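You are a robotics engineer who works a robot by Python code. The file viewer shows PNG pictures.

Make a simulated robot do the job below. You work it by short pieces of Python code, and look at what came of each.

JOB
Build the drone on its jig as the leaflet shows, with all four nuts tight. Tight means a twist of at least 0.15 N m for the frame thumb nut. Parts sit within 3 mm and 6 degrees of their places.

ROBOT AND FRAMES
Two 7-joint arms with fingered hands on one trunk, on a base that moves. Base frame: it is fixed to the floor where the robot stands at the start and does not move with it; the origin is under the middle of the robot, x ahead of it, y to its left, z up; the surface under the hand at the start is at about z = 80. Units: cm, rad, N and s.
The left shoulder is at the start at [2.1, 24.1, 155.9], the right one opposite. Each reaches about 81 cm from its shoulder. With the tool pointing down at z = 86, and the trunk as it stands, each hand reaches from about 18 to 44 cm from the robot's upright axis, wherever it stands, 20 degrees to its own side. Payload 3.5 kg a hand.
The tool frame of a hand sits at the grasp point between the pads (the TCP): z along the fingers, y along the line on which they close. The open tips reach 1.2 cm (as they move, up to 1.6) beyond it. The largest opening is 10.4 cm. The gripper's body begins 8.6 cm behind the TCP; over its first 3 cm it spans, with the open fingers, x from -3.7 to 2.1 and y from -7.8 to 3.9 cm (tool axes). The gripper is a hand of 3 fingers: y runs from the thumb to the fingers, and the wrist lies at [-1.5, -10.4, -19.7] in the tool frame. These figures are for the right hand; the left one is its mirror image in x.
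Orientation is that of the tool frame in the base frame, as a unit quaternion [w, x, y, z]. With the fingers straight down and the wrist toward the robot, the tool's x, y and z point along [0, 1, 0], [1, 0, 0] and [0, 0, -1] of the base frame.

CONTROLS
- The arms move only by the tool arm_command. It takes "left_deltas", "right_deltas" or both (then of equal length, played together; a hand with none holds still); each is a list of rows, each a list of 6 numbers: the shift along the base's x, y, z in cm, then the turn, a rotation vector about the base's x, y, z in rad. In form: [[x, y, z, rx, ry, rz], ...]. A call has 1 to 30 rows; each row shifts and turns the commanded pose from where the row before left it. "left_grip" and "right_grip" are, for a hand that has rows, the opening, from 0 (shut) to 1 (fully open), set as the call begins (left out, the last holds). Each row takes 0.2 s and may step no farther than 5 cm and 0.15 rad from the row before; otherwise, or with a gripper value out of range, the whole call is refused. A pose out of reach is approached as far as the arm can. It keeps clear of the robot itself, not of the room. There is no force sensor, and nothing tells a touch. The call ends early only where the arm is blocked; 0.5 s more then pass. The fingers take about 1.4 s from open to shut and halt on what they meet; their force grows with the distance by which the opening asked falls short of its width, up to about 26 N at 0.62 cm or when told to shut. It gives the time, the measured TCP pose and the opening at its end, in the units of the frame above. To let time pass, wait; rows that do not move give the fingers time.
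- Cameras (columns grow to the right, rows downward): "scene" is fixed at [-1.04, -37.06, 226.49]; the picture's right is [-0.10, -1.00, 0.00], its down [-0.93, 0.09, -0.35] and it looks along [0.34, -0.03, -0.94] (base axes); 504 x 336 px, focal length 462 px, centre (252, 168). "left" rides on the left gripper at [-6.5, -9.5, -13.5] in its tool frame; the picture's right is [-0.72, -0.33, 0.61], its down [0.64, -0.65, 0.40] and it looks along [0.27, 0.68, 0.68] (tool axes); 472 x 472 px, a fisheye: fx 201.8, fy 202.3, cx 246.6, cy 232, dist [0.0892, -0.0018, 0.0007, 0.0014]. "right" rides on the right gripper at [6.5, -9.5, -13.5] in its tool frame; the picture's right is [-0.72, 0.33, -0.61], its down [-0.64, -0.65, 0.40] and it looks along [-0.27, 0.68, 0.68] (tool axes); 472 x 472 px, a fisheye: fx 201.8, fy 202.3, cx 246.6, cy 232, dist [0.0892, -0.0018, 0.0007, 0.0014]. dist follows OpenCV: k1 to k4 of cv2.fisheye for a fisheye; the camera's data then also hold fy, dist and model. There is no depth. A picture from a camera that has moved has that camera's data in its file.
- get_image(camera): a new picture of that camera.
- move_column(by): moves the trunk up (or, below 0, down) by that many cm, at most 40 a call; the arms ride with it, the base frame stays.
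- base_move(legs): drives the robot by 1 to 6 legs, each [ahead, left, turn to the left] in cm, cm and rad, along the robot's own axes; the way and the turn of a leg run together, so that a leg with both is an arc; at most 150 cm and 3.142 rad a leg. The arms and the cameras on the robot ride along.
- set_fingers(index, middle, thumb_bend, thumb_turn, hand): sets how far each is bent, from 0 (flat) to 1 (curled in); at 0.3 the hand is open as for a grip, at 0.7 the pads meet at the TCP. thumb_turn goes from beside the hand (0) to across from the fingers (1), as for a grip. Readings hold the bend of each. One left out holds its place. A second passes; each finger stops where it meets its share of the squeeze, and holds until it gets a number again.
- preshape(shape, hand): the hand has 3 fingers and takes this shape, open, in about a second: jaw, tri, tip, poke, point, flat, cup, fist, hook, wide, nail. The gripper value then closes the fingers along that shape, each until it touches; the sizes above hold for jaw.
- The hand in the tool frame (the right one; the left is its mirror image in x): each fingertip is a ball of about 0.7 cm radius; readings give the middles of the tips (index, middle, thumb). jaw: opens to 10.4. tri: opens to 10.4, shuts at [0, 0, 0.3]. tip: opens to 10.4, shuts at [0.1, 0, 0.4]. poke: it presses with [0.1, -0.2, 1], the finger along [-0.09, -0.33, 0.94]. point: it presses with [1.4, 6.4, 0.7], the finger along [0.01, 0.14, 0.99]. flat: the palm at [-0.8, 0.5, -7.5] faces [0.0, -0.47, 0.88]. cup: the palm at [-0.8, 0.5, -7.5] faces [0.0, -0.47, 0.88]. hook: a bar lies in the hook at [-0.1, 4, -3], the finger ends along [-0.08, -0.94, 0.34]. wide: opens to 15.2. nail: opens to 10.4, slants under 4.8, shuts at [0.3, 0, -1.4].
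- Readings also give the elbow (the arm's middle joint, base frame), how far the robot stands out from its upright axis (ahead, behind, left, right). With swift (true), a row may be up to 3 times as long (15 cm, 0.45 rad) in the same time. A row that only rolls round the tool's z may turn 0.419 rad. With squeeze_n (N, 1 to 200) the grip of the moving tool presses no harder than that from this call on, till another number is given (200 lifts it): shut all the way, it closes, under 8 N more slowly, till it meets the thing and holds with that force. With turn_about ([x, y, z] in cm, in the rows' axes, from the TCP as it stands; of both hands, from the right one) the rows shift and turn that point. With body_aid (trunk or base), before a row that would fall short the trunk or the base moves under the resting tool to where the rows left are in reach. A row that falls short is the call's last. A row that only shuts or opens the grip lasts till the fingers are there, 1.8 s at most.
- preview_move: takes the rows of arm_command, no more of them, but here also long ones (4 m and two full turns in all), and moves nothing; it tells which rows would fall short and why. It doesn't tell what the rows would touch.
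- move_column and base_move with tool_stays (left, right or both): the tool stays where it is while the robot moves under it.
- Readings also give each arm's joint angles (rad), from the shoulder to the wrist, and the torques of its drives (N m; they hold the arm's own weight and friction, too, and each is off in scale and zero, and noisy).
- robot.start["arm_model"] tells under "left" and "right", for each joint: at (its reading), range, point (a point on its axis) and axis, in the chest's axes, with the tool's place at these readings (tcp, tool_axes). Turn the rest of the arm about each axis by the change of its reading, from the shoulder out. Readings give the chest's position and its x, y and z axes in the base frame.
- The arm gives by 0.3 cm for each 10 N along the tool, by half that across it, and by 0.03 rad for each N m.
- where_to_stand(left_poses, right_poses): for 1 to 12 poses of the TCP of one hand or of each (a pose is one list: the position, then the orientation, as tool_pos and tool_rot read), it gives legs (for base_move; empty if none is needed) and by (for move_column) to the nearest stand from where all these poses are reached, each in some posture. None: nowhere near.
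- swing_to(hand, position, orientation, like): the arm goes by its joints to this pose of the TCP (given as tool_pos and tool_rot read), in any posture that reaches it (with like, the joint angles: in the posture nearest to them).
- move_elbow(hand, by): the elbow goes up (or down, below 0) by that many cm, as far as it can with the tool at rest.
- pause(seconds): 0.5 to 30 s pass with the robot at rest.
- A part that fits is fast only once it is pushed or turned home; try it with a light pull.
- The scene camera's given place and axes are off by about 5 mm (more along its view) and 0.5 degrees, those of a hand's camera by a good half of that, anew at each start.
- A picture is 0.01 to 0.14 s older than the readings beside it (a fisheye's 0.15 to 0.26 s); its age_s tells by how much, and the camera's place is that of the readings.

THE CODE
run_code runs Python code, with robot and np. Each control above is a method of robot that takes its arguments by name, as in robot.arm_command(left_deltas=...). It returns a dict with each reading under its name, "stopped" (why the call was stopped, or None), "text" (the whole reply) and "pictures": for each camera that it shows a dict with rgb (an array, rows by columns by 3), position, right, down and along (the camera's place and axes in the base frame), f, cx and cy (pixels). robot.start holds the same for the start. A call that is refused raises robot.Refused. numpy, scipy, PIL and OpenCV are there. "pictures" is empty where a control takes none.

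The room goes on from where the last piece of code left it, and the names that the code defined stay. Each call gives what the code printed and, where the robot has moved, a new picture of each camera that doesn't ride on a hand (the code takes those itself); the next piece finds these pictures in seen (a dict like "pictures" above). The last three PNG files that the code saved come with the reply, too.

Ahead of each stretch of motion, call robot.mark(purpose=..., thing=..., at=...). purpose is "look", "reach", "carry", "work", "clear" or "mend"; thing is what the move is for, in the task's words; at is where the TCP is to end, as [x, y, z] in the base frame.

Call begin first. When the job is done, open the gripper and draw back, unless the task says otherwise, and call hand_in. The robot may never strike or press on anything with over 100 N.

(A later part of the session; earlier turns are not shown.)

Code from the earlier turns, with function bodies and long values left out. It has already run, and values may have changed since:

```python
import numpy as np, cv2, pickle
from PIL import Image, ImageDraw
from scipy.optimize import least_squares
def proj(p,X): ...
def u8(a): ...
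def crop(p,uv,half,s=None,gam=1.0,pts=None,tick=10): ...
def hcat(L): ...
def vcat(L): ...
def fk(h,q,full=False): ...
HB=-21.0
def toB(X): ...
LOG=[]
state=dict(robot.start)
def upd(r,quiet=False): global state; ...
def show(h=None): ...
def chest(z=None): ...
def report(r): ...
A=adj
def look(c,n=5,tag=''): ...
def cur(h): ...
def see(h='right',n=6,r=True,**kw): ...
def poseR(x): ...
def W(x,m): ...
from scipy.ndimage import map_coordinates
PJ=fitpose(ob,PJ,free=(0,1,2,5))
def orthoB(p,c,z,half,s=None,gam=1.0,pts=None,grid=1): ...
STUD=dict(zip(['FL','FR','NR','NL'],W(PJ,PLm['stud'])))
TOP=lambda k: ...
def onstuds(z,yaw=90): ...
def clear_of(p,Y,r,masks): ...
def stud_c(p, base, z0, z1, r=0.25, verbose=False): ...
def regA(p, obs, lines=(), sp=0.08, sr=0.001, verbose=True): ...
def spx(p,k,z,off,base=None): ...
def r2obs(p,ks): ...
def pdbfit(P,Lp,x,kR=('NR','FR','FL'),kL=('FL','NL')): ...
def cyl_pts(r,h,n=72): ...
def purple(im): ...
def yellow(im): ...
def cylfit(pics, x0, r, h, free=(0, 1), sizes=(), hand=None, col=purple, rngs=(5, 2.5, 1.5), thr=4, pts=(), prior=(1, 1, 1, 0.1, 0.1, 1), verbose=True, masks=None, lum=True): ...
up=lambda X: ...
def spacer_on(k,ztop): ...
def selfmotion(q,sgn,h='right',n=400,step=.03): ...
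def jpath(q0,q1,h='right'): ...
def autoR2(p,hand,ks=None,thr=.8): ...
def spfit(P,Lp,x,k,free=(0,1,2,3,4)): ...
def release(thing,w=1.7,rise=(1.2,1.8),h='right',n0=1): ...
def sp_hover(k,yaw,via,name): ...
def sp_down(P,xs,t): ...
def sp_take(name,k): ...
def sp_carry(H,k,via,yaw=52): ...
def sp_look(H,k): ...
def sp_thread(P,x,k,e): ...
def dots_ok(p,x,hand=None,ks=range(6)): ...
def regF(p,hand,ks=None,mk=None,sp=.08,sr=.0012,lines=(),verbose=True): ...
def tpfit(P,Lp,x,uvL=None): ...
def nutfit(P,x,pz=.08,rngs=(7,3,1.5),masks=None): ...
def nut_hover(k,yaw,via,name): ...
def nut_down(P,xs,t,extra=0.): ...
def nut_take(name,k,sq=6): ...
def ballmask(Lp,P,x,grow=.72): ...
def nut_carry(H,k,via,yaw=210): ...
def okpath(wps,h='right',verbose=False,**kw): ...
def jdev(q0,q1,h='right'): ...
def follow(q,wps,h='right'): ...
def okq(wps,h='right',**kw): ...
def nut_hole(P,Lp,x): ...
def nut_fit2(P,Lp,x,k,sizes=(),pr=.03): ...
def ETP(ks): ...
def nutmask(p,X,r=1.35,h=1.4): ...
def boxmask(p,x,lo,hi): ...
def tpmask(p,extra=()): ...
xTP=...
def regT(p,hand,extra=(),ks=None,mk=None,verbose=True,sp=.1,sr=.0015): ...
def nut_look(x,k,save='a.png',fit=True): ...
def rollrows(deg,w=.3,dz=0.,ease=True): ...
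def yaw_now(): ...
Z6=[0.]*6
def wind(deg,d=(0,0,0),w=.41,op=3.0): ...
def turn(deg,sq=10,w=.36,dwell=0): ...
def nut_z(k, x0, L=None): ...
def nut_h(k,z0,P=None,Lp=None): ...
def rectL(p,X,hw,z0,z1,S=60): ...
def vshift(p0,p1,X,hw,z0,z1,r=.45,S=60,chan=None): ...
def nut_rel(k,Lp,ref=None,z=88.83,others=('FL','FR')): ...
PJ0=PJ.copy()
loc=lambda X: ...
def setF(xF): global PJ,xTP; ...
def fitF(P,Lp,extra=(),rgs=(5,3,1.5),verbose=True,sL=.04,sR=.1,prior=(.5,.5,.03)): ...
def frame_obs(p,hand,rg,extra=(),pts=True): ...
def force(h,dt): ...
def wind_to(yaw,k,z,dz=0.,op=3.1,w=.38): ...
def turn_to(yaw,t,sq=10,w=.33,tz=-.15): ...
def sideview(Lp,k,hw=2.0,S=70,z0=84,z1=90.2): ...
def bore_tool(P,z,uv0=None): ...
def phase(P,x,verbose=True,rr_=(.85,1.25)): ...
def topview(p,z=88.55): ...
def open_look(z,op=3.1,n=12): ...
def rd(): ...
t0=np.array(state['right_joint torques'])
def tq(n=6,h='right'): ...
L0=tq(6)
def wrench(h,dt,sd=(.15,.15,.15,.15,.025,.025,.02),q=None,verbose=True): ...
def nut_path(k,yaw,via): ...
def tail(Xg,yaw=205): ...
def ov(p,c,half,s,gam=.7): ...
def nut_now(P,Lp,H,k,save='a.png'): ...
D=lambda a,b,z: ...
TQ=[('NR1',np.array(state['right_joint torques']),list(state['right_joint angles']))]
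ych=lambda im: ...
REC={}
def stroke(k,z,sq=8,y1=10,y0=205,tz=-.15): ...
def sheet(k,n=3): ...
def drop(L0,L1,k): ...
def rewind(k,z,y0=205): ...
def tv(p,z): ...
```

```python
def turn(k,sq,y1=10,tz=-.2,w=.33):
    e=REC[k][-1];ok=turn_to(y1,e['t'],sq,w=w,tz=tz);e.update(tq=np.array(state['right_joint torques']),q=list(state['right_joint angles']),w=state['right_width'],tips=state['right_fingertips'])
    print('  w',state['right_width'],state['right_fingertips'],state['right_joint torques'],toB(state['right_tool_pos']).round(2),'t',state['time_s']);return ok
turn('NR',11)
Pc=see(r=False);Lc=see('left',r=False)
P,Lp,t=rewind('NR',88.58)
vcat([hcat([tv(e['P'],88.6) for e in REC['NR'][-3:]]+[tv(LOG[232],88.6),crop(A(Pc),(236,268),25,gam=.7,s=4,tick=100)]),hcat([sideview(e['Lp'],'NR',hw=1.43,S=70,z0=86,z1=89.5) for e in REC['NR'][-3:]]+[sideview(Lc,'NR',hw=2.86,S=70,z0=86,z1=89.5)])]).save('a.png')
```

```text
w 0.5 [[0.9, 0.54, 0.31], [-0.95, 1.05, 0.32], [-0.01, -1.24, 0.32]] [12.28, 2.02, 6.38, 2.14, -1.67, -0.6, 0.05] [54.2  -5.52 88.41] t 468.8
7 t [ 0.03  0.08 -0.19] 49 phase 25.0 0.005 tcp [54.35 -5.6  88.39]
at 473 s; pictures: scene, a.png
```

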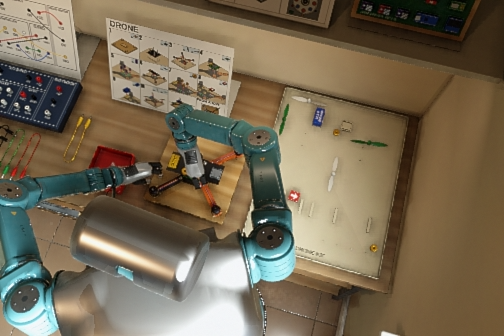

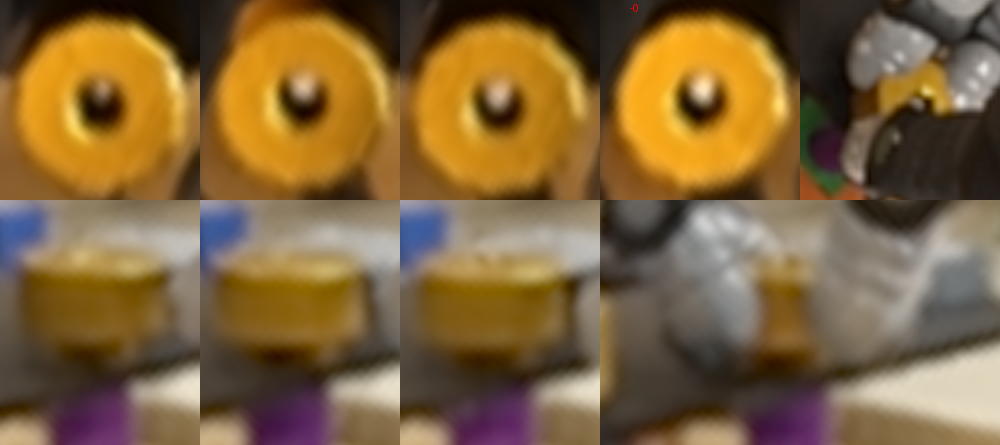

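```python
def wr2(dt,q,sd=(.7,.7,.7,.4,.08,.08,.02),pm=.04,verbose=True):
    c,C=chest();p,R,Pj,Aj=fk('right',q,True);J=np.c_[np.cross(Aj,p-Pj)/100,Aj]
    w=1/np.array(sd);Jw=J*w[:,None];pri=np.diag([1/30.]*3+[1/pm,1/pm,1/.5])
    Cv=np.linalg.inv(Jw.T@Jw+pri@pri);f=Cv@Jw.T@(dt*w)
    if verbose:print('F',toB(C@f[:3]).round(1),'M',toB(C@f[3:]).round(3),'sdMz %.3f'%np.sqrt(Cv[5,5]),'res',(dt-J@f).round(2))
    wr2.J=J;return toB(C@f[:3]),toB(C@f[3:])
E=[e for e in REC['NR'] if 'tq' in e]
wr2(TQ[0][1]-E[0]['tq'],TQ[0][2])
for e in E:wr2(e['tq']-E[0]['tq'],e['q']);print('   ',e['q'],e['w'])
print(wr2.J.round(3))
wr2(t0-L0.mean(0),[1.012,0.644,-1.475,1.691,1.222,-0.73,-0.3])
```

```text
F [-0.9 -4.8  1. ] M [-0.002 -0.007 -0.054] sdMz 0.038 res [-1.   -0.19 -0.31  0.1  -0.04  0.    0.  ]
F [0. 0. 0.] M [0. 0. 0.] sdMz 0.038 res [0. 0. 0. 0. 0. 0. 0.]
    [0.517, 0.442, -1.126, 2.007, -0.045, -1.714, 1.431] 1.62
F [ 2.7 -2.5  2.4] M [-0.003  0.004  0.004] sdMz 0.037 res [ 0.73 -0.31  0.34 -0.18  0.03 -0.01 -0.  ]
    [0.545, 0.454, -1.152, 2.011, -0.019, -1.719, 1.459] 1.28
F [ 4.6 -1.   1.1] M [-0.002  0.001 -0.04 ] sdMz 0.037 res [-0.51 -0.21  1.   -0.02  0.    0.   -0.  ]
    [0.522, 0.443, -1.131, 2.005, -0.04, -1.716, 1.438] 1.46
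F [1.7 1.7 1.8] M [-0.001  0.006  0.046] sdMz 0.037 res [ 0.92 -0.31  0.31 -0.21  0.03 -0.01 -0.  ]
    [0.55, 0.454, -1.161, 2.002, -0.016, -1.71, 1.459] 1.52
F [4.6 3.2 2.9] M [-0.     0.005  0.05 ] sdMz 0.037 res [ 0.59 -0.37  0.41 -0.18  0.02 -0.01 -0.  ]
    [0.527, 0.452, -1.134, 2.009, -0.031, -1.712, 1.445] 1.11
F [ 4.2 -0.7  2.8] M [-0.006  0.    -0.051] sdMz 0.038 res [ 0.62 -0.5   0.05 -0.19  0.01 -0.01 -0.  ]
    [0.51, 0.442, -1.122, 2.004, -0.049, -1.695, 1.428] 0.5
[[ 0.393  0.     0.377  0.    -1.     0.   ]
 [ 0.065 -0.527 -0.116 -0.873  0.    -0.488]
 [ 0.273 -0.124  0.22   0.441 -0.428 -0.789]
 [-0.084  0.242  0.255  0.696 -0.392  0.602]
 [-0.171  0.088 -0.113  0.329  0.919  0.218]
 [ 0.084  0.201  0.035  0.664 -0.389  0.639]
 [ 0.022  0.03   0.011  0.626 -0.179 -0.759]]
F [3.4 1.4 0.9] M [-0.002 -0.003 -0.077] sdMz 0.040 res [-0.21  0.39 -0.1   0.16 -0.01  0.01  0.  ]
at 473 s; pictures: none, as the robot has not moved
```

```python
def tsum():
    T_=np.array(state['right_fingertips']);return round((T_[0,1]+T_[1,1])/2-T_[2,1],2)
ims=[]
for sq in(6,8,10,13):
    r=upd(robot.arm_command(right_deltas=[Z6],right_grip=0.,squeeze_n=sq))
    p=see(r=False,n=4);print(sq,tsum(),state['right_width'],state['right_fingertips'],state['right_bend'],state['right_joint torques'],state['time_s'])
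    ims.append(crop(A(p),(236,268),28,gam=.7,s=5,tick=100))
    if tsum()<2.4:break
hcat(ims).save('a.png')
```

```text
6 3.08 1.89 [[0.91, 1.46, 0.46], [-0.85, 1.55, 0.34], [-0.04, -1.57, 0.24]] [0.64, 0.64, 0.63, 1.0] [17.42, -0.23, 6.4, 0.37, 0.43, -0.57, 0.02] 474.2
8 3.09 1.85 [[0.84, 1.47, 0.3], [-0.84, 1.63, 0.27], [0.01, -1.54, 0.34]] [0.64, 0.64, 0.63, 1.0] [17.34, -0.79, 6.28, 0.94, 0.63, -0.68, 0.04] 474.5
10 2.96 1.64 [[0.86, 1.35, 0.41], [-0.94, 1.49, 0.45], [0.01, -1.54, 0.34]] [0.64, 0.64, 0.64, 1.0] [17.37, 0.27, 6.62, 1.1, 0.74, -0.52, -0.02] 475.2
13 2.94 1.44 [[0.82, 1.32, 0.39], [-0.94, 1.49, 0.45], [0.01, -1.54, 0.34]] [0.65, 0.64, 0.65, 1.0] [17.18, 0.01, 6.24, 1.07, 0.66, -0.47, 0.01] 475.9
at 476 s; pictures: scene, a.png
```

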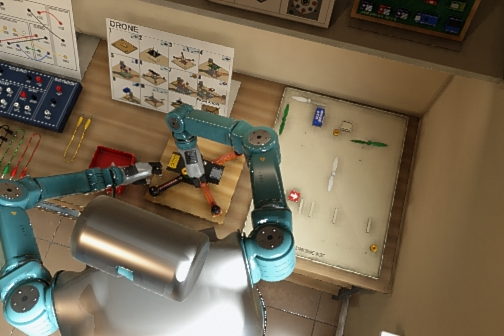

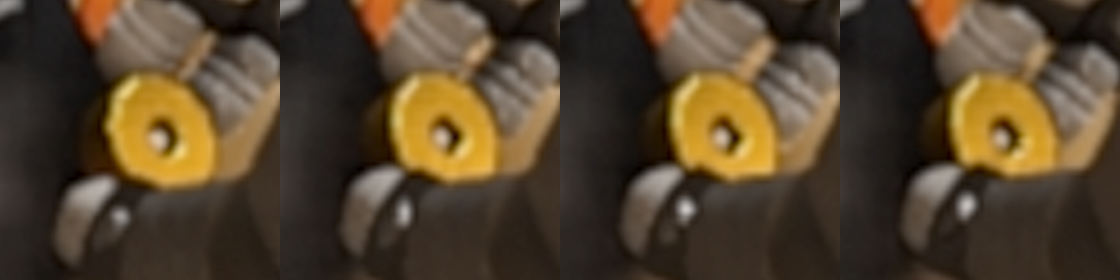

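```python
ims=[]
def st(tag):
    p=see(r=False,n=4);print(tag,tsum(),state['right_width'],state['right_fingertips'],state['right_joint torques'],toB(state['right_tool_pos']).round(2),state['time_s'])
    I=crop(A(p),(236,268),28,gam=.7,s=4.5,tick=100);ImageDraw.Draw(I).text((5,15),str(tag),fill=(255,0,0));ims.append(I);return p
for sq in(16,20):
    r=upd(robot.arm_command(right_deltas=[Z6],right_grip=0.,squeeze_n=sq));st(sq)
    if tsum()<2.5:break
if tsum()>2.5:
    tb=np.array(state['right_joint torques'])
    for i in range(2):
        r=upd(robot.arm_command(right_deltas=rollrows(-15,.14)));report(r);st('turn%d'%i);wr2(np.array(state['right_joint torques'])-tb,state['right_joint angles'])
        if tsum()<2.5:break
hcat(ims).save('a.png')
```

```text
16 2.47 1.6 [[0.74, 1.22, 0.22], [-0.86, 1.29, 0.34], [0.05, -1.22, 0.22]] [16.69, -0.83, 6.44, 1.07, 0.89, -0.69, 0.02] [54.42 -5.57 88.41] 476.6
at 477 s; pictures: scene, a.png
```

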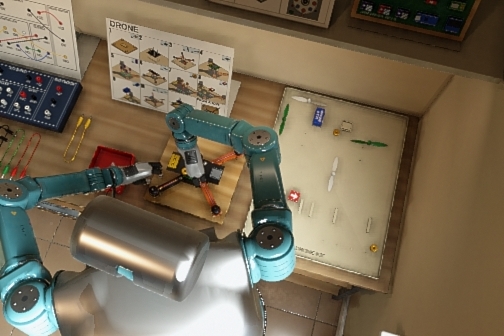

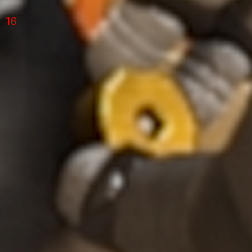

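```python
tb=np.array(state['right_joint torques'])
for i in range(3):
    r=upd(robot.arm_command(right_deltas=rollrows(-15,.14)));report(r);st('turn%d'%i);wr2(np.array(state['right_joint torques'])-tb,state['right_joint angles'])
tl=np.array(state['right_joint torques']);ql=state['right_joint angles']
r=upd(robot.arm_command(right_deltas=[Z6],right_grip=3.1/10.4));st('open');wr2(tl-np.array(state['right_joint torques']),ql)
P,Lp,t=rewind('NR',88.55)
vcat([hcat(ims),hcat([tv(e['P'],88.6) for e in REC['NR'][-3:]]+[tv(LOG[232],88.6)])]).save('a.png')
```

```text
turn0 2.41 1.31 [[0.94, 1.07, 0.31], [-0.86, 1.29, 0.34], [0.0, -1.23, 0.17]] [16.31, -1.51, 8.1, 1.66, 1.29, 0.25, 0.04] [54.4  -5.58 88.43] 477.6
F [-0.9  3.9 -1.1] M [-0.008 -0.005 -0.205] sdMz 0.032 res [-0.45  0.85  0.79  0.29 -0.    0.01 -0.  ]
turn1 2.13 1.22 [[0.87, 1.13, 0.29], [-0.88, 1.1, 0.31], [0.03, -1.02, 0.12]] [16.23, -1.22, 8.59, 1.56, 1.53, 0.42, 0.05] [54.42 -5.62 88.4 ] 478.3
F [-1.2  4.9 -0.4] M [-0.002  0.001 -0.232] sdMz 0.032 res [-0.87  1.69  0.91 -0.06  0.04  0.02 -0.  ]
turn2 2.08 1.07 [[0.88, 1.03, 0.31], [-0.88, 1.1, 0.31], [0.03, -1.02, 0.12]] [16.59, -0.45, 9.46, 1.76, 1.17, 0.74, 0.02] [54.43 -5.78 88.29] 479.0
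F [ 0.7  5.8 -0.5] M [-0.002 -0.006 -0.238] sdMz 0.033 res [-1.32  2.17  1.36  0.62  0.01  0.03 -0.  ]
open 4.65 2.91 [[0.96, 2.36, 0.4], [-0.84, 2.14, 0.37], [-0.03, -2.4, 0.27]] [16.57, 2.15, 7.15, 1.34, 0.46, -0.2, 0.06] [54.45 -5.65 88.38] 480.3
F [-1.5  5.   0.7] M [-0.003  0.003 -0.079] sdMz 0.033 res [-0.66 -0.17  0.92 -0.51  0.02 -0.01 -0.  ]
8 t [-0.04  0.22 -0.11] 45 phase 20.8 0.006 tcp [54.38 -5.52 88.45]
at 482 s; pictures: scene, a.png
```

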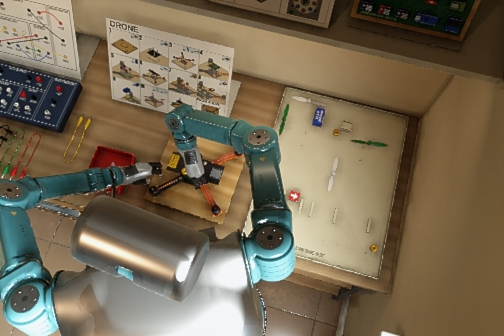

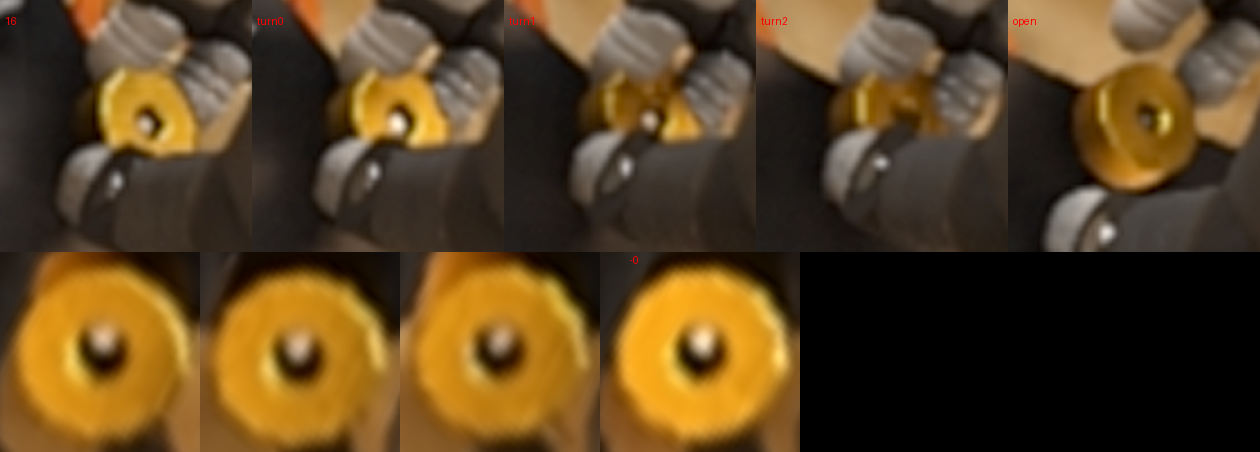

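```python
def unwrap(P,z=88.58,r0=.7,r1=1.3,S=200,dth=.3):
    x=bore_tool(P,z)[1];a=A(P);th=np.radians(np.arange(0,360,dth));rs=np.arange(r1,r0,-1/S);Dv=np.c_[np.cos(th+np.radians(HB)),np.sin(th+np.radians(HB)),0*th]
    uv=proj(a,x[:3]+Dv[None]*rs[:,None,None]);return np.dstack([map_coordinates(a['rgb'][...,c],[uv[...,1],uv[...,0]],order=3) for c in range(3)])
L=[]
for e in REC['NR'][2:]:
    I=Image.fromarray(u8(unwrap(e['P'])));d=ImageDraw.Draw(I)
    for t_ in range(0,360,30):d.line([t_/.3,0,t_/.3,10],fill=(255,0,255))
    L.append(I)
vcat(L).save('a.png')
vcat([hcat([crop(A(e['P']),proj(A(e['P']),bore_tool(e['P'],88.58)[1][:3]),16,s=10,tick=100) for e in REC['NR'][i:i+4]]) for i in(0,4)]).save('b.png')
```

```text
at 482 s; pictures: a.png, b.png
```

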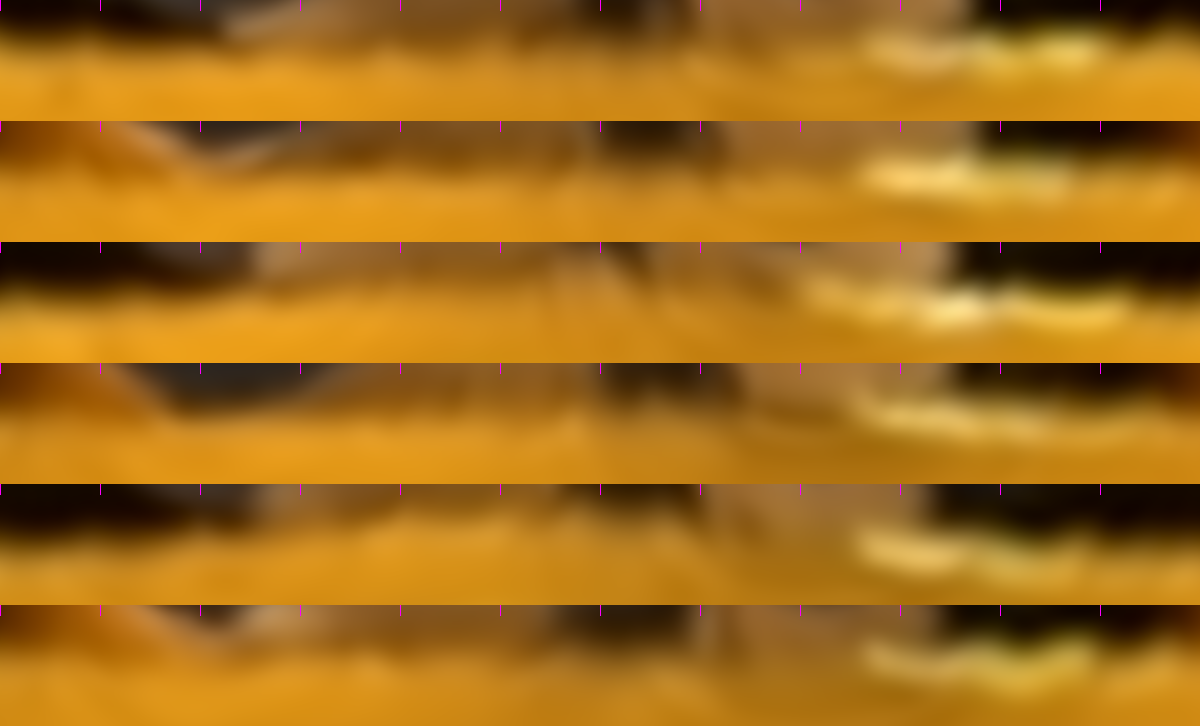

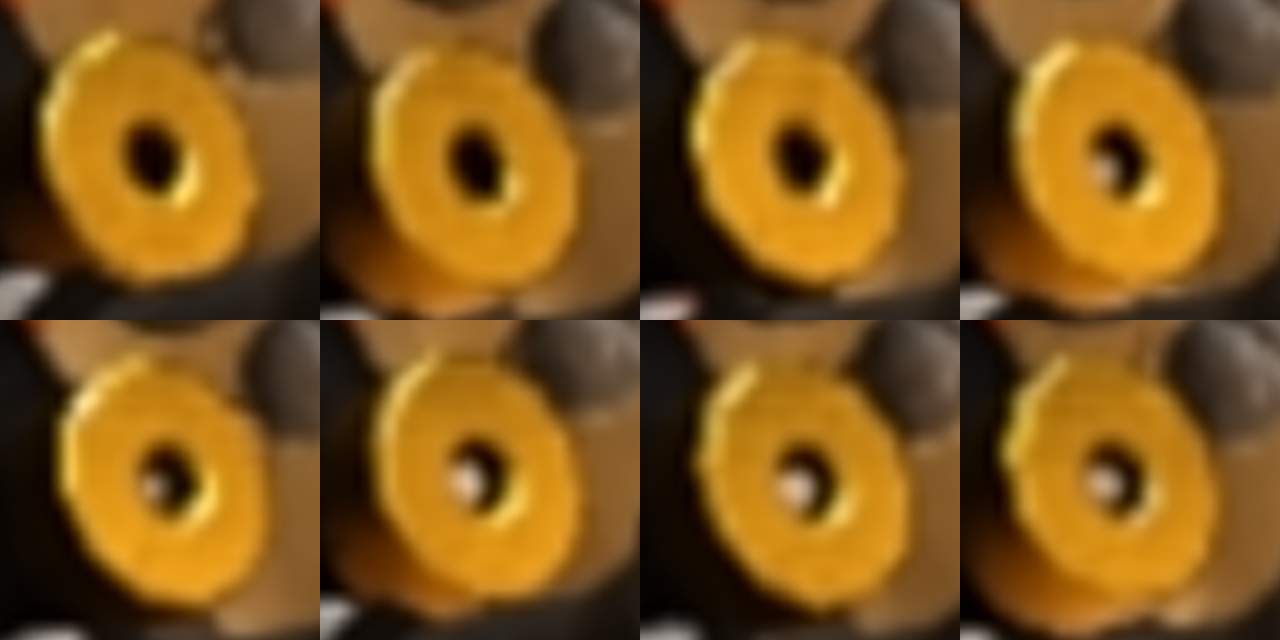

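```python
vcat([hcat([crop(A(e['P']),proj(A(e['P']),bore_tool(e['P'],88.58)[1][:3])+[-6,6],27,s=6,gam=.45,tick=100) for e in REC['NR'][i:i+4]]) for i in(0,4)]).save('a.png')
vcat([hcat([sideview(e['Lp'],'NR',hw=1.6,S=100,z0=86.6,z1=89.4) for e in REC['NR'][i:i+4]]) for i in(0,4)]).save('b.png')
```

```text
at 482 s; pictures: a.png, b.png
```

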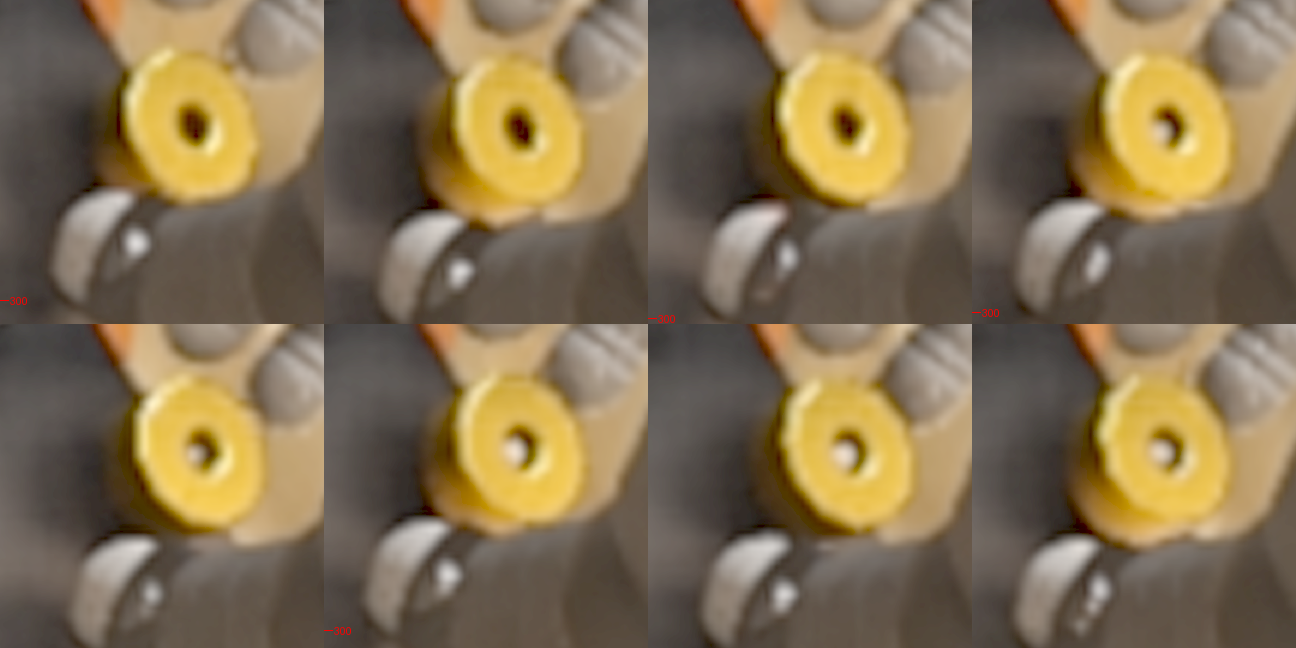

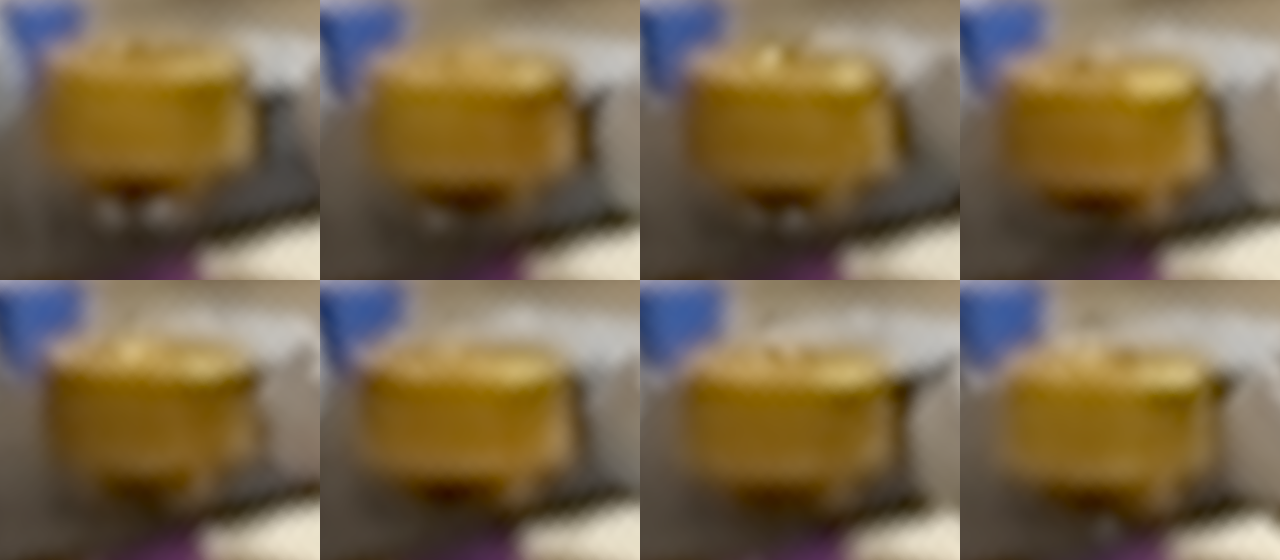

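```python
from scipy.ndimage import gaussian_filter1d
def heights(Lp,k,plot=None):
    S=200;z0,z1=84.4,89.6;im=rectL(Lp,STUD[k],1.5,z0,z1,S);zs=z1-(np.arange(im.shape[0])+.5)/S
    Y=ych(im);row=Y[int((z1-88.3)*S):int((z1-87.8)*S)].mean(0);w=np.clip(row-row.max()*.5,0,None);c=int((w*np.arange(len(w))).sum()/w.sum())
    pr=im[:,max(0,c-80):c+80].mean(1);lum=pr.mean(1);y=ych(pr);pu=(pr[:,0]+pr[:,2])/2-pr[:,1]
    def edge(v,za,zb,sg):
        g=sg*gaussian_filter1d(v,12,order=1);m=(zs>za)&(zs<zb);g=np.clip(g*m-.4*(g*m).max(),0,None);return (g*zs).sum()/g.sum()
    o=np.array([edge(lum,88.1,88.9,-1),edge(lum,87.2,87.85,-1),edge(y,87.0,87.85,-1),edge(pu,86.,87.,1),edge(pu,84.5,85.4,-1),c/S-1.5]);return o
for e in REC['NR']:print(heights(e['Lp'],'NR').round(3))
print('NL')
for e in REC['NR'][-3:]:print(heights(e['Lp'],'NL').round(3))
for i in(221,223,225,227,229,231,233,237,245):print(i,heights(LOG[i],'NL').round(3))
```

```text
[88.582 87.656 87.644 86.668 84.676 -0.08 ]
[88.53  87.579 87.565 86.541 84.663 -0.07 ]
[88.518 87.562 87.544 86.677 84.716  0.055]
[88.478 87.511 87.493 86.673 84.689  0.015]
[88.447 87.472 87.428 86.669 84.678  0.01 ]
[88.395 87.444 87.42  86.636 84.674 -0.045]
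[88.439 87.397 87.375 86.549 84.661 -0.125]
[88.402 87.369 87.344 86.521 84.629 -0.145]
NL
[88.286 87.347 87.331 86.621 84.646  0.32 ]
[88.334 87.329 87.309 86.56  84.623  0.11 ]
[88.277 87.327 87.31  86.587 84.622  0.2  ]
221 [88.589 87.676 87.67  86.091 84.584  0.17 ]
223 [88.329 87.347 87.321 86.604 84.633  0.095]
225 [88.407 87.445 87.425 86.692 84.684  0.11 ]
227 [88.279 87.315 87.277 86.587 84.587 -0.07 ]
229 [88.37  87.332 87.315 86.575 84.588 -0.075]
231 [88.496 87.394 87.366 86.46  84.644 -0.545]
233 [88.333 87.348 87.334 86.451 84.617 -0.255]
237 [88.437 87.216 87.063 86.577 84.639  0.35 ]
245 [88.301 87.381 87.381 86.658 84.679  0.475]
at 482 s; pictures: none, as the robot has not moved
```

```python
def hgt(Lp,k):
    o=heights(Lp,k);return round(o[1]-o[4],3),round(o[2]-o[4],3)
turn('NR',14,y1=25,tz=-.2)
tl=np.array(state['right_joint torques']);ql=state['right_joint angles'];Pc=see(r=False);Lc=see('left',r=False)
P,Lp,t=rewind('NR',88.55);print(hgt(Lp,'NR'),hgt(Lp,'NL'))
vcat([hcat([tv(e['P'],88.6) for e in REC['NR'][-3:]]+[tv(LOG[232],88.6),crop(A(Pc),(236,268),25,gam=.7,s=4,tick=100)]),hcat([sideview(e['Lp'],'NR',hw=1.43,S=70,z0=86,z1=89.5) for e in REC['NR'][-3:]]+[sideview(Lp,'NL',hw=1.43,S=70,z0=86,z1=89.5),sideview(Lc,'NR',hw=1.43,S=70,z0=86,z1=89.5)])]).save('a.png')
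```

```text
w 0.65 [[0.96, 0.87, 0.29], [-0.82, 1.0, 0.42], [-0.31, -1.2, 0.25]] [10.53, 0.85, 5.87, 2.97, -0.58, 0.37, 0.2] [54.03 -5.66 88.52] t 486.0
9 t [ 0.08  0.01 -0.07] 50 phase 10.2 0.004 tcp [54.21 -5.6  88.48]
(np.float64(2.707), np.float64(2.68)) (np.float64(2.701), np.float64(2.675))
at 490 s; pictures: scene, a.png
```

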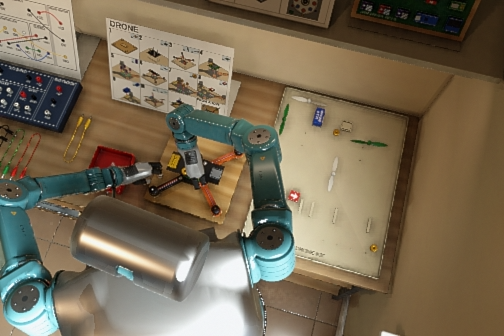

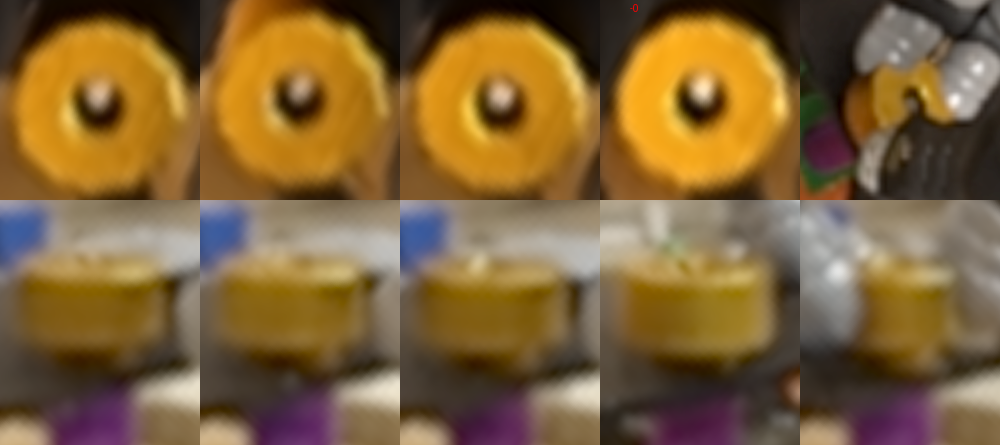

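```python
ims=[]
def final(k,sq=20,deg=50,tz=-.2):
    e=REC[k][-1];y=yaw_now();ok=turn_to(y-deg,e['t'],sq,w=.2,tz=tz);st('loaded')
    tl=np.array(state['right_joint torques']);ql=state['right_joint angles']
    upd(robot.arm_command(right_deltas=[Z6],right_grip=3.1/10.4));p=st('open');wr2(tl-np.array(state['right_joint torques']),ql);return p
final('NR')
P,Lp,t=rewind('NR',88.55);print(hgt(Lp,'NR'),hgt(Lp,'NL'))
vcat([hcat(ims),hcat([tv(e['P'],88.6) for e in REC['NR'][-3:]])]).save('a.png')
```

```text
loaded -0.12 0.0 [[1.13, 0.44, 0.47], [-0.87, -0.35, 0.1], [0.2, 0.17, -0.06]] [7.21, 9.42, -2.65, 0.1, -0.3, -6.22, 0.65] [54.39 -4.5  88.55] 493.7
open 5.22 3.48 [[0.91, 2.25, 0.51], [-0.84, 2.18, 0.32], [0.12, -3.01, 0.35]] [13.25, 0.34, 5.39, 1.53, 0.67, 0.22, 0.01] [54.33 -5.73 88.33] 496.3
F [ -3.5 -29.    2.4] M [0.015 0.011 0.304] sdMz 0.033 res [ 0.13 -0.58 -0.03 -0.36  0.01 -0.01 -0.  ]
10 t [ 0.44  0.11 -0.26] 49 phase 29.5 0.005 tcp [54.17 -5.67 88.28]
(np.float64(2.686), np.float64(2.663)) (np.float64(2.709), np.float64(2.693))
at 498 s; pictures: scene, a.png
```

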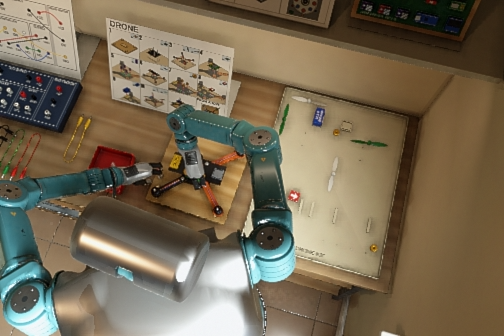

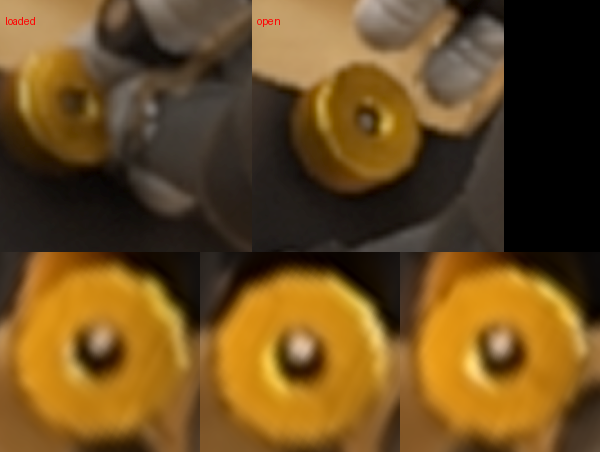

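```python
fitF(P,Lp);print({k:toB(v).round(2) for k,v in STUD.items()});show();print(state['left_joint torques'],state['right_joint torques'])
hcat([ov(P,(225,265),110,3.0),ov(Lp,(250,160),110,3.0)]).save('a.png')
```

```text
frame [0.58 0.2 ] turn -1.6 n [(39, 0), (26, 0)] med 0.34 float [array([ 0.07,  0.07, -0.21]), array([-0.01, -0.01, -0.  ])]
{'FL': array([59.21, -0.97, 83.56]), 'FR': array([59.06, -5.77, 83.56]), 'NR': array([54.27, -5.62, 83.56]), 'NL': array([54.41, -0.82, 83.56])}
left B [51.167  9.604 82.75 ] rot/down [ -6.2 -15.8 -44.9] w 2.65 elbow [ 25.6  30.  120.4] q [1.356, 0.41, -2.318, 1.377, 0.96, 0.257, 0.347]
right B [54.135 -5.773 88.35 ] rot/down [   0.2   -0.5 -155. ] w 3.28 elbow [ 55.8 -25.  118. ] q [1.223, 0.251, -1.648, 1.096, 1.801, -1.634, -2.241]
t 497.5 chest [ 16.4 -13.9 130.2] [8.36, -19.46, 0.132]
[5.77, 1.9, -1.89, -2.3, -0.15, -2.36, -0.04] [15.89, -0.85, 5.86, 0.63, 0.31, 0.3, -0.19]
at 498 s; pictures: a.png
```

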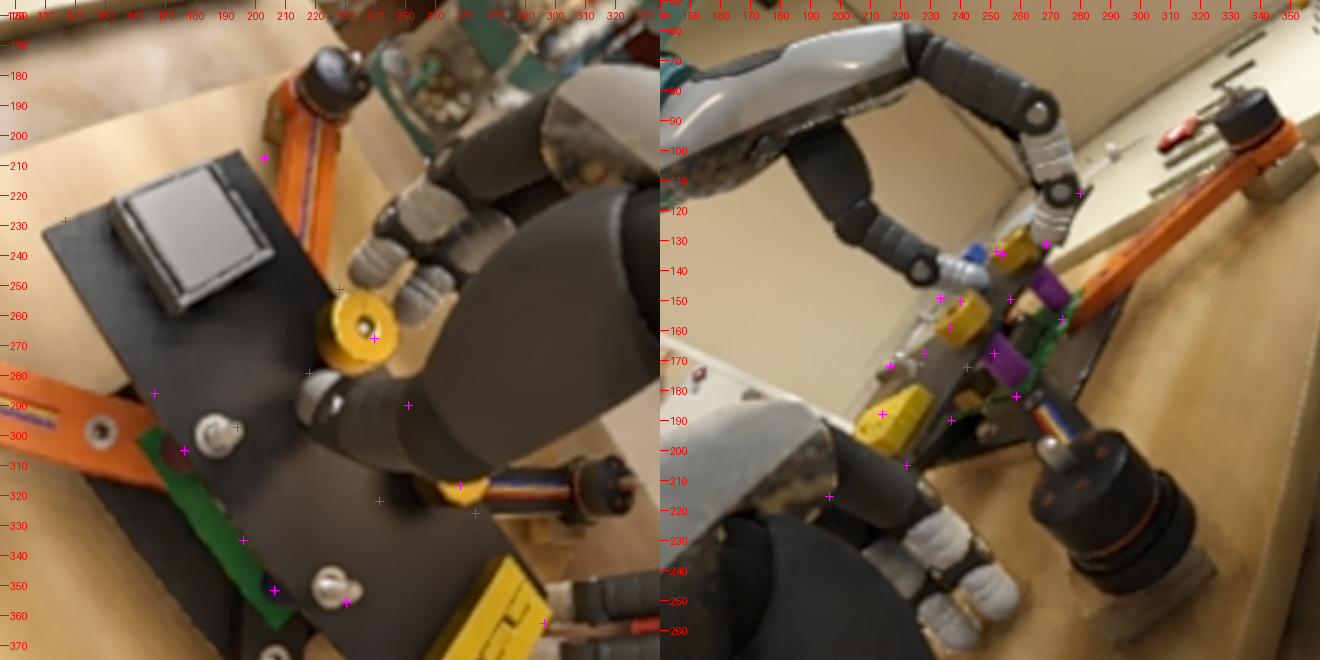

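```python
def refit(P,Lp,k,z=88.55,turn=None,verbose=True):
    for p in(P,Lp):
        p.pop('dn0',None);p['dn']=np.zeros(6)
    x=PJ.copy()
    if turn is not None:x[5]=PJ0[5]+np.radians(turn);setF(x)
    xb=bore_tool(P,z)[1];x[:2]+=xb[:2]-STUD[k][:2];setF(x);fitF(P,Lp,rgs=(4,2.5,1.5),prior=(.2,.2,.03),verbose=verbose)
refit(P,Lp,'NR',turn=-4.5);print({k:toB(v).round(2) for k,v in STUD.items()})
hcat([ov(P,(225,265),110,3.0),ov(Lp,(250,160),110,3.0)]).save('a.png')
```

```text
frame [ 0.72 -0.62] turn -3.5 n [(16, 0), (29, 1)] med 0.34 float [array([-0.19, -0.09, -0.04]), array([0.03, 0.02, 0.  ])]
{'FL': array([59.42, -1.87, 83.56]), 'FR': array([59.12, -6.66, 83.56]), 'NR': array([54.33, -6.35, 83.56]), 'NL': array([54.63, -1.56, 83.56])}
at 498 s; pictures: a.png
```

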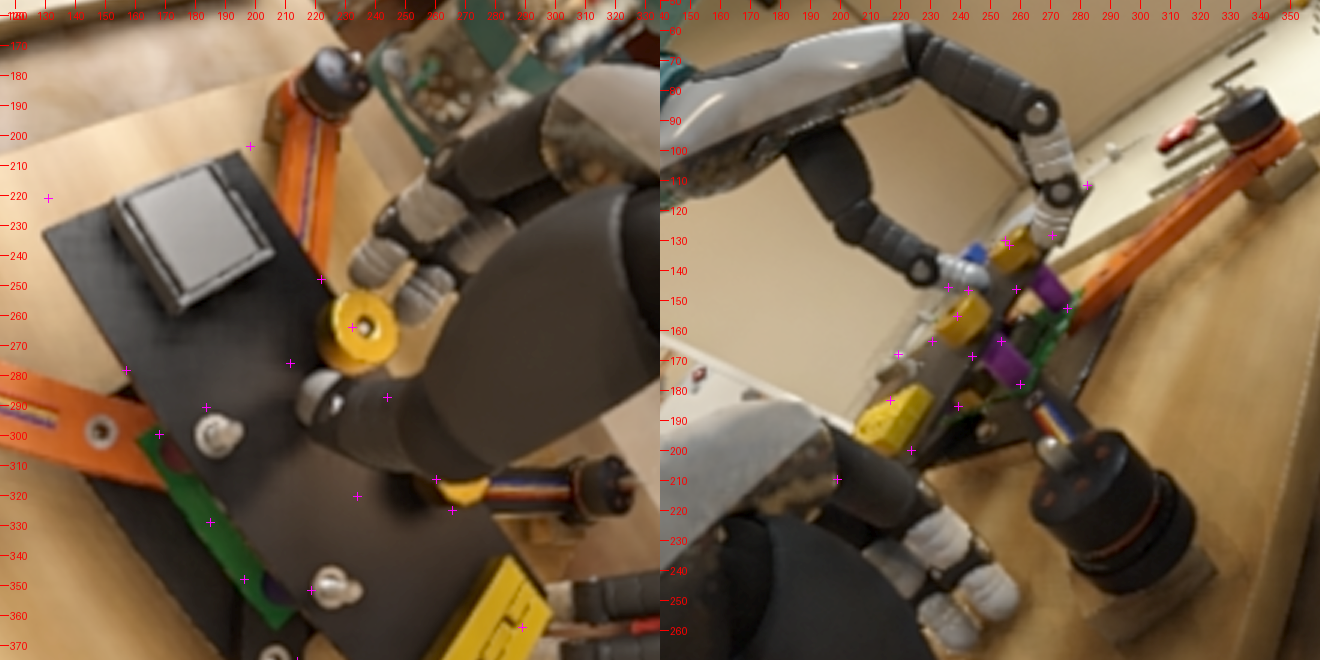

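```python
def ptsF(P,obs):
    P.pop('dn0',None);P['dn']=np.zeros(6);a=A(P);M=[(Y-PJ[:3])@poseR(PJ) for Y,u in obs];x0=PJ.copy()
    s=least_squares(lambda v:np.concatenate([proj(a,W(x0+np.r_[v[:2],0,0,0,v[2]],m))-u for m,(Y,u) in zip(M,obs)]),np.zeros(3));setF(x0+np.r_[s.x[:2],0,0,0,s.x[2]])
    print('frame',toB(PJ[:3]-PJ0[:3])[:2].round(2),'turn %.1f'%np.degrees(PJ[5]-PJ0[5]),s.fun.round(1))
c=[W(xTP,[-8.62,y,0]) for y in(-3.22,3.22)];c.sort(key=lambda Y:proj(A(P),Y)[0])
ptsF(P,[(c[0],(129,231.5)),(c[1],(195,205)),(TOP('FR'),(193,299)),(TOP('FL'),(232,352.5)),(TOP('NR'),(236,264.5))])
for p in(P,Lp):p.pop('dn0',None);p['dn']=np.zeros(6)
fitF(P,Lp,rgs=(3,2,1.5));print({k:toB(v).round(2) for k,v in STUD.items()})
hcat([ov(P,(225,265),110,3.0),ov(Lp,(250,160),110,3.0)]).save('a.png')
```

```text
frame [ 0.36 -0.1 ] turn 3.0 [ 1.   1.5  0.   0.9 -0.8 -1.1 -0.3 -0.6 -0.7  0.1]
frame [ 0.42 -0.11] turn 3.4 n [(82, 0), (13, 0)] med 0.24 float [array([ 0.07,  0.01, -0.15]), array([-0.01, -0.  , -0.02])]
{'FL': array([58.84, -1.07, 83.56]), 'FR': array([59.11, -5.86, 83.56]), 'NR': array([54.32, -6.14, 83.56]), 'NL': array([54.04, -1.35, 83.56])}
at 498 s; pictures: a.png
```

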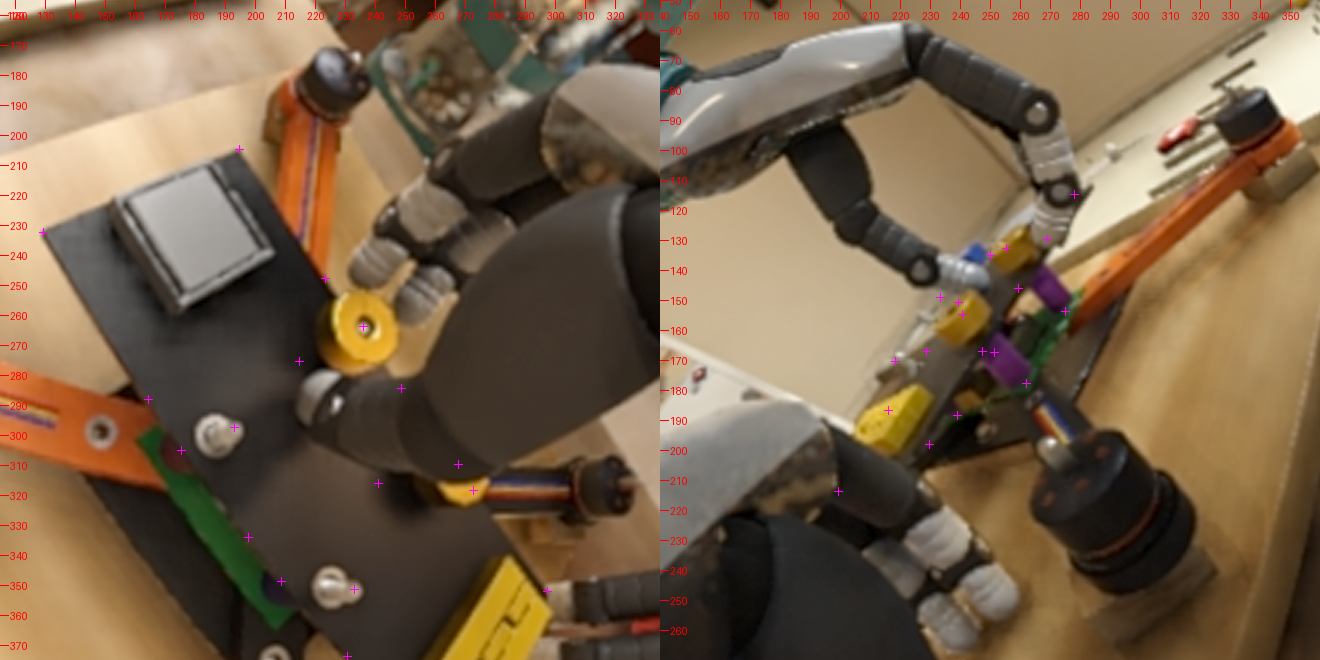

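```python
e0,e1=REC['NR'][-2:]
vcat([hcat([crop(e['P'],(236,236),200,s=1.6,gam=.7,tick=50) for e in(e0,e1)]),hcat([crop(e['Lp'],(270,200),130,s=2.46,gam=.7,tick=50) for e in(e0,e1)])]).save('a.png')
S=look('scene',6);Sp=[p for p in LOG if p['cam']=='scene']
print([p['i'] for p in Sp]);hcat([crop(p,(198,172),62,s=5,tick=20) for p in(Sp[-2],Sp[-1])]).save('b.png')
```

```text
[0, 12, 215, 305]
at 498 s; pictures: a.png, b.png
```

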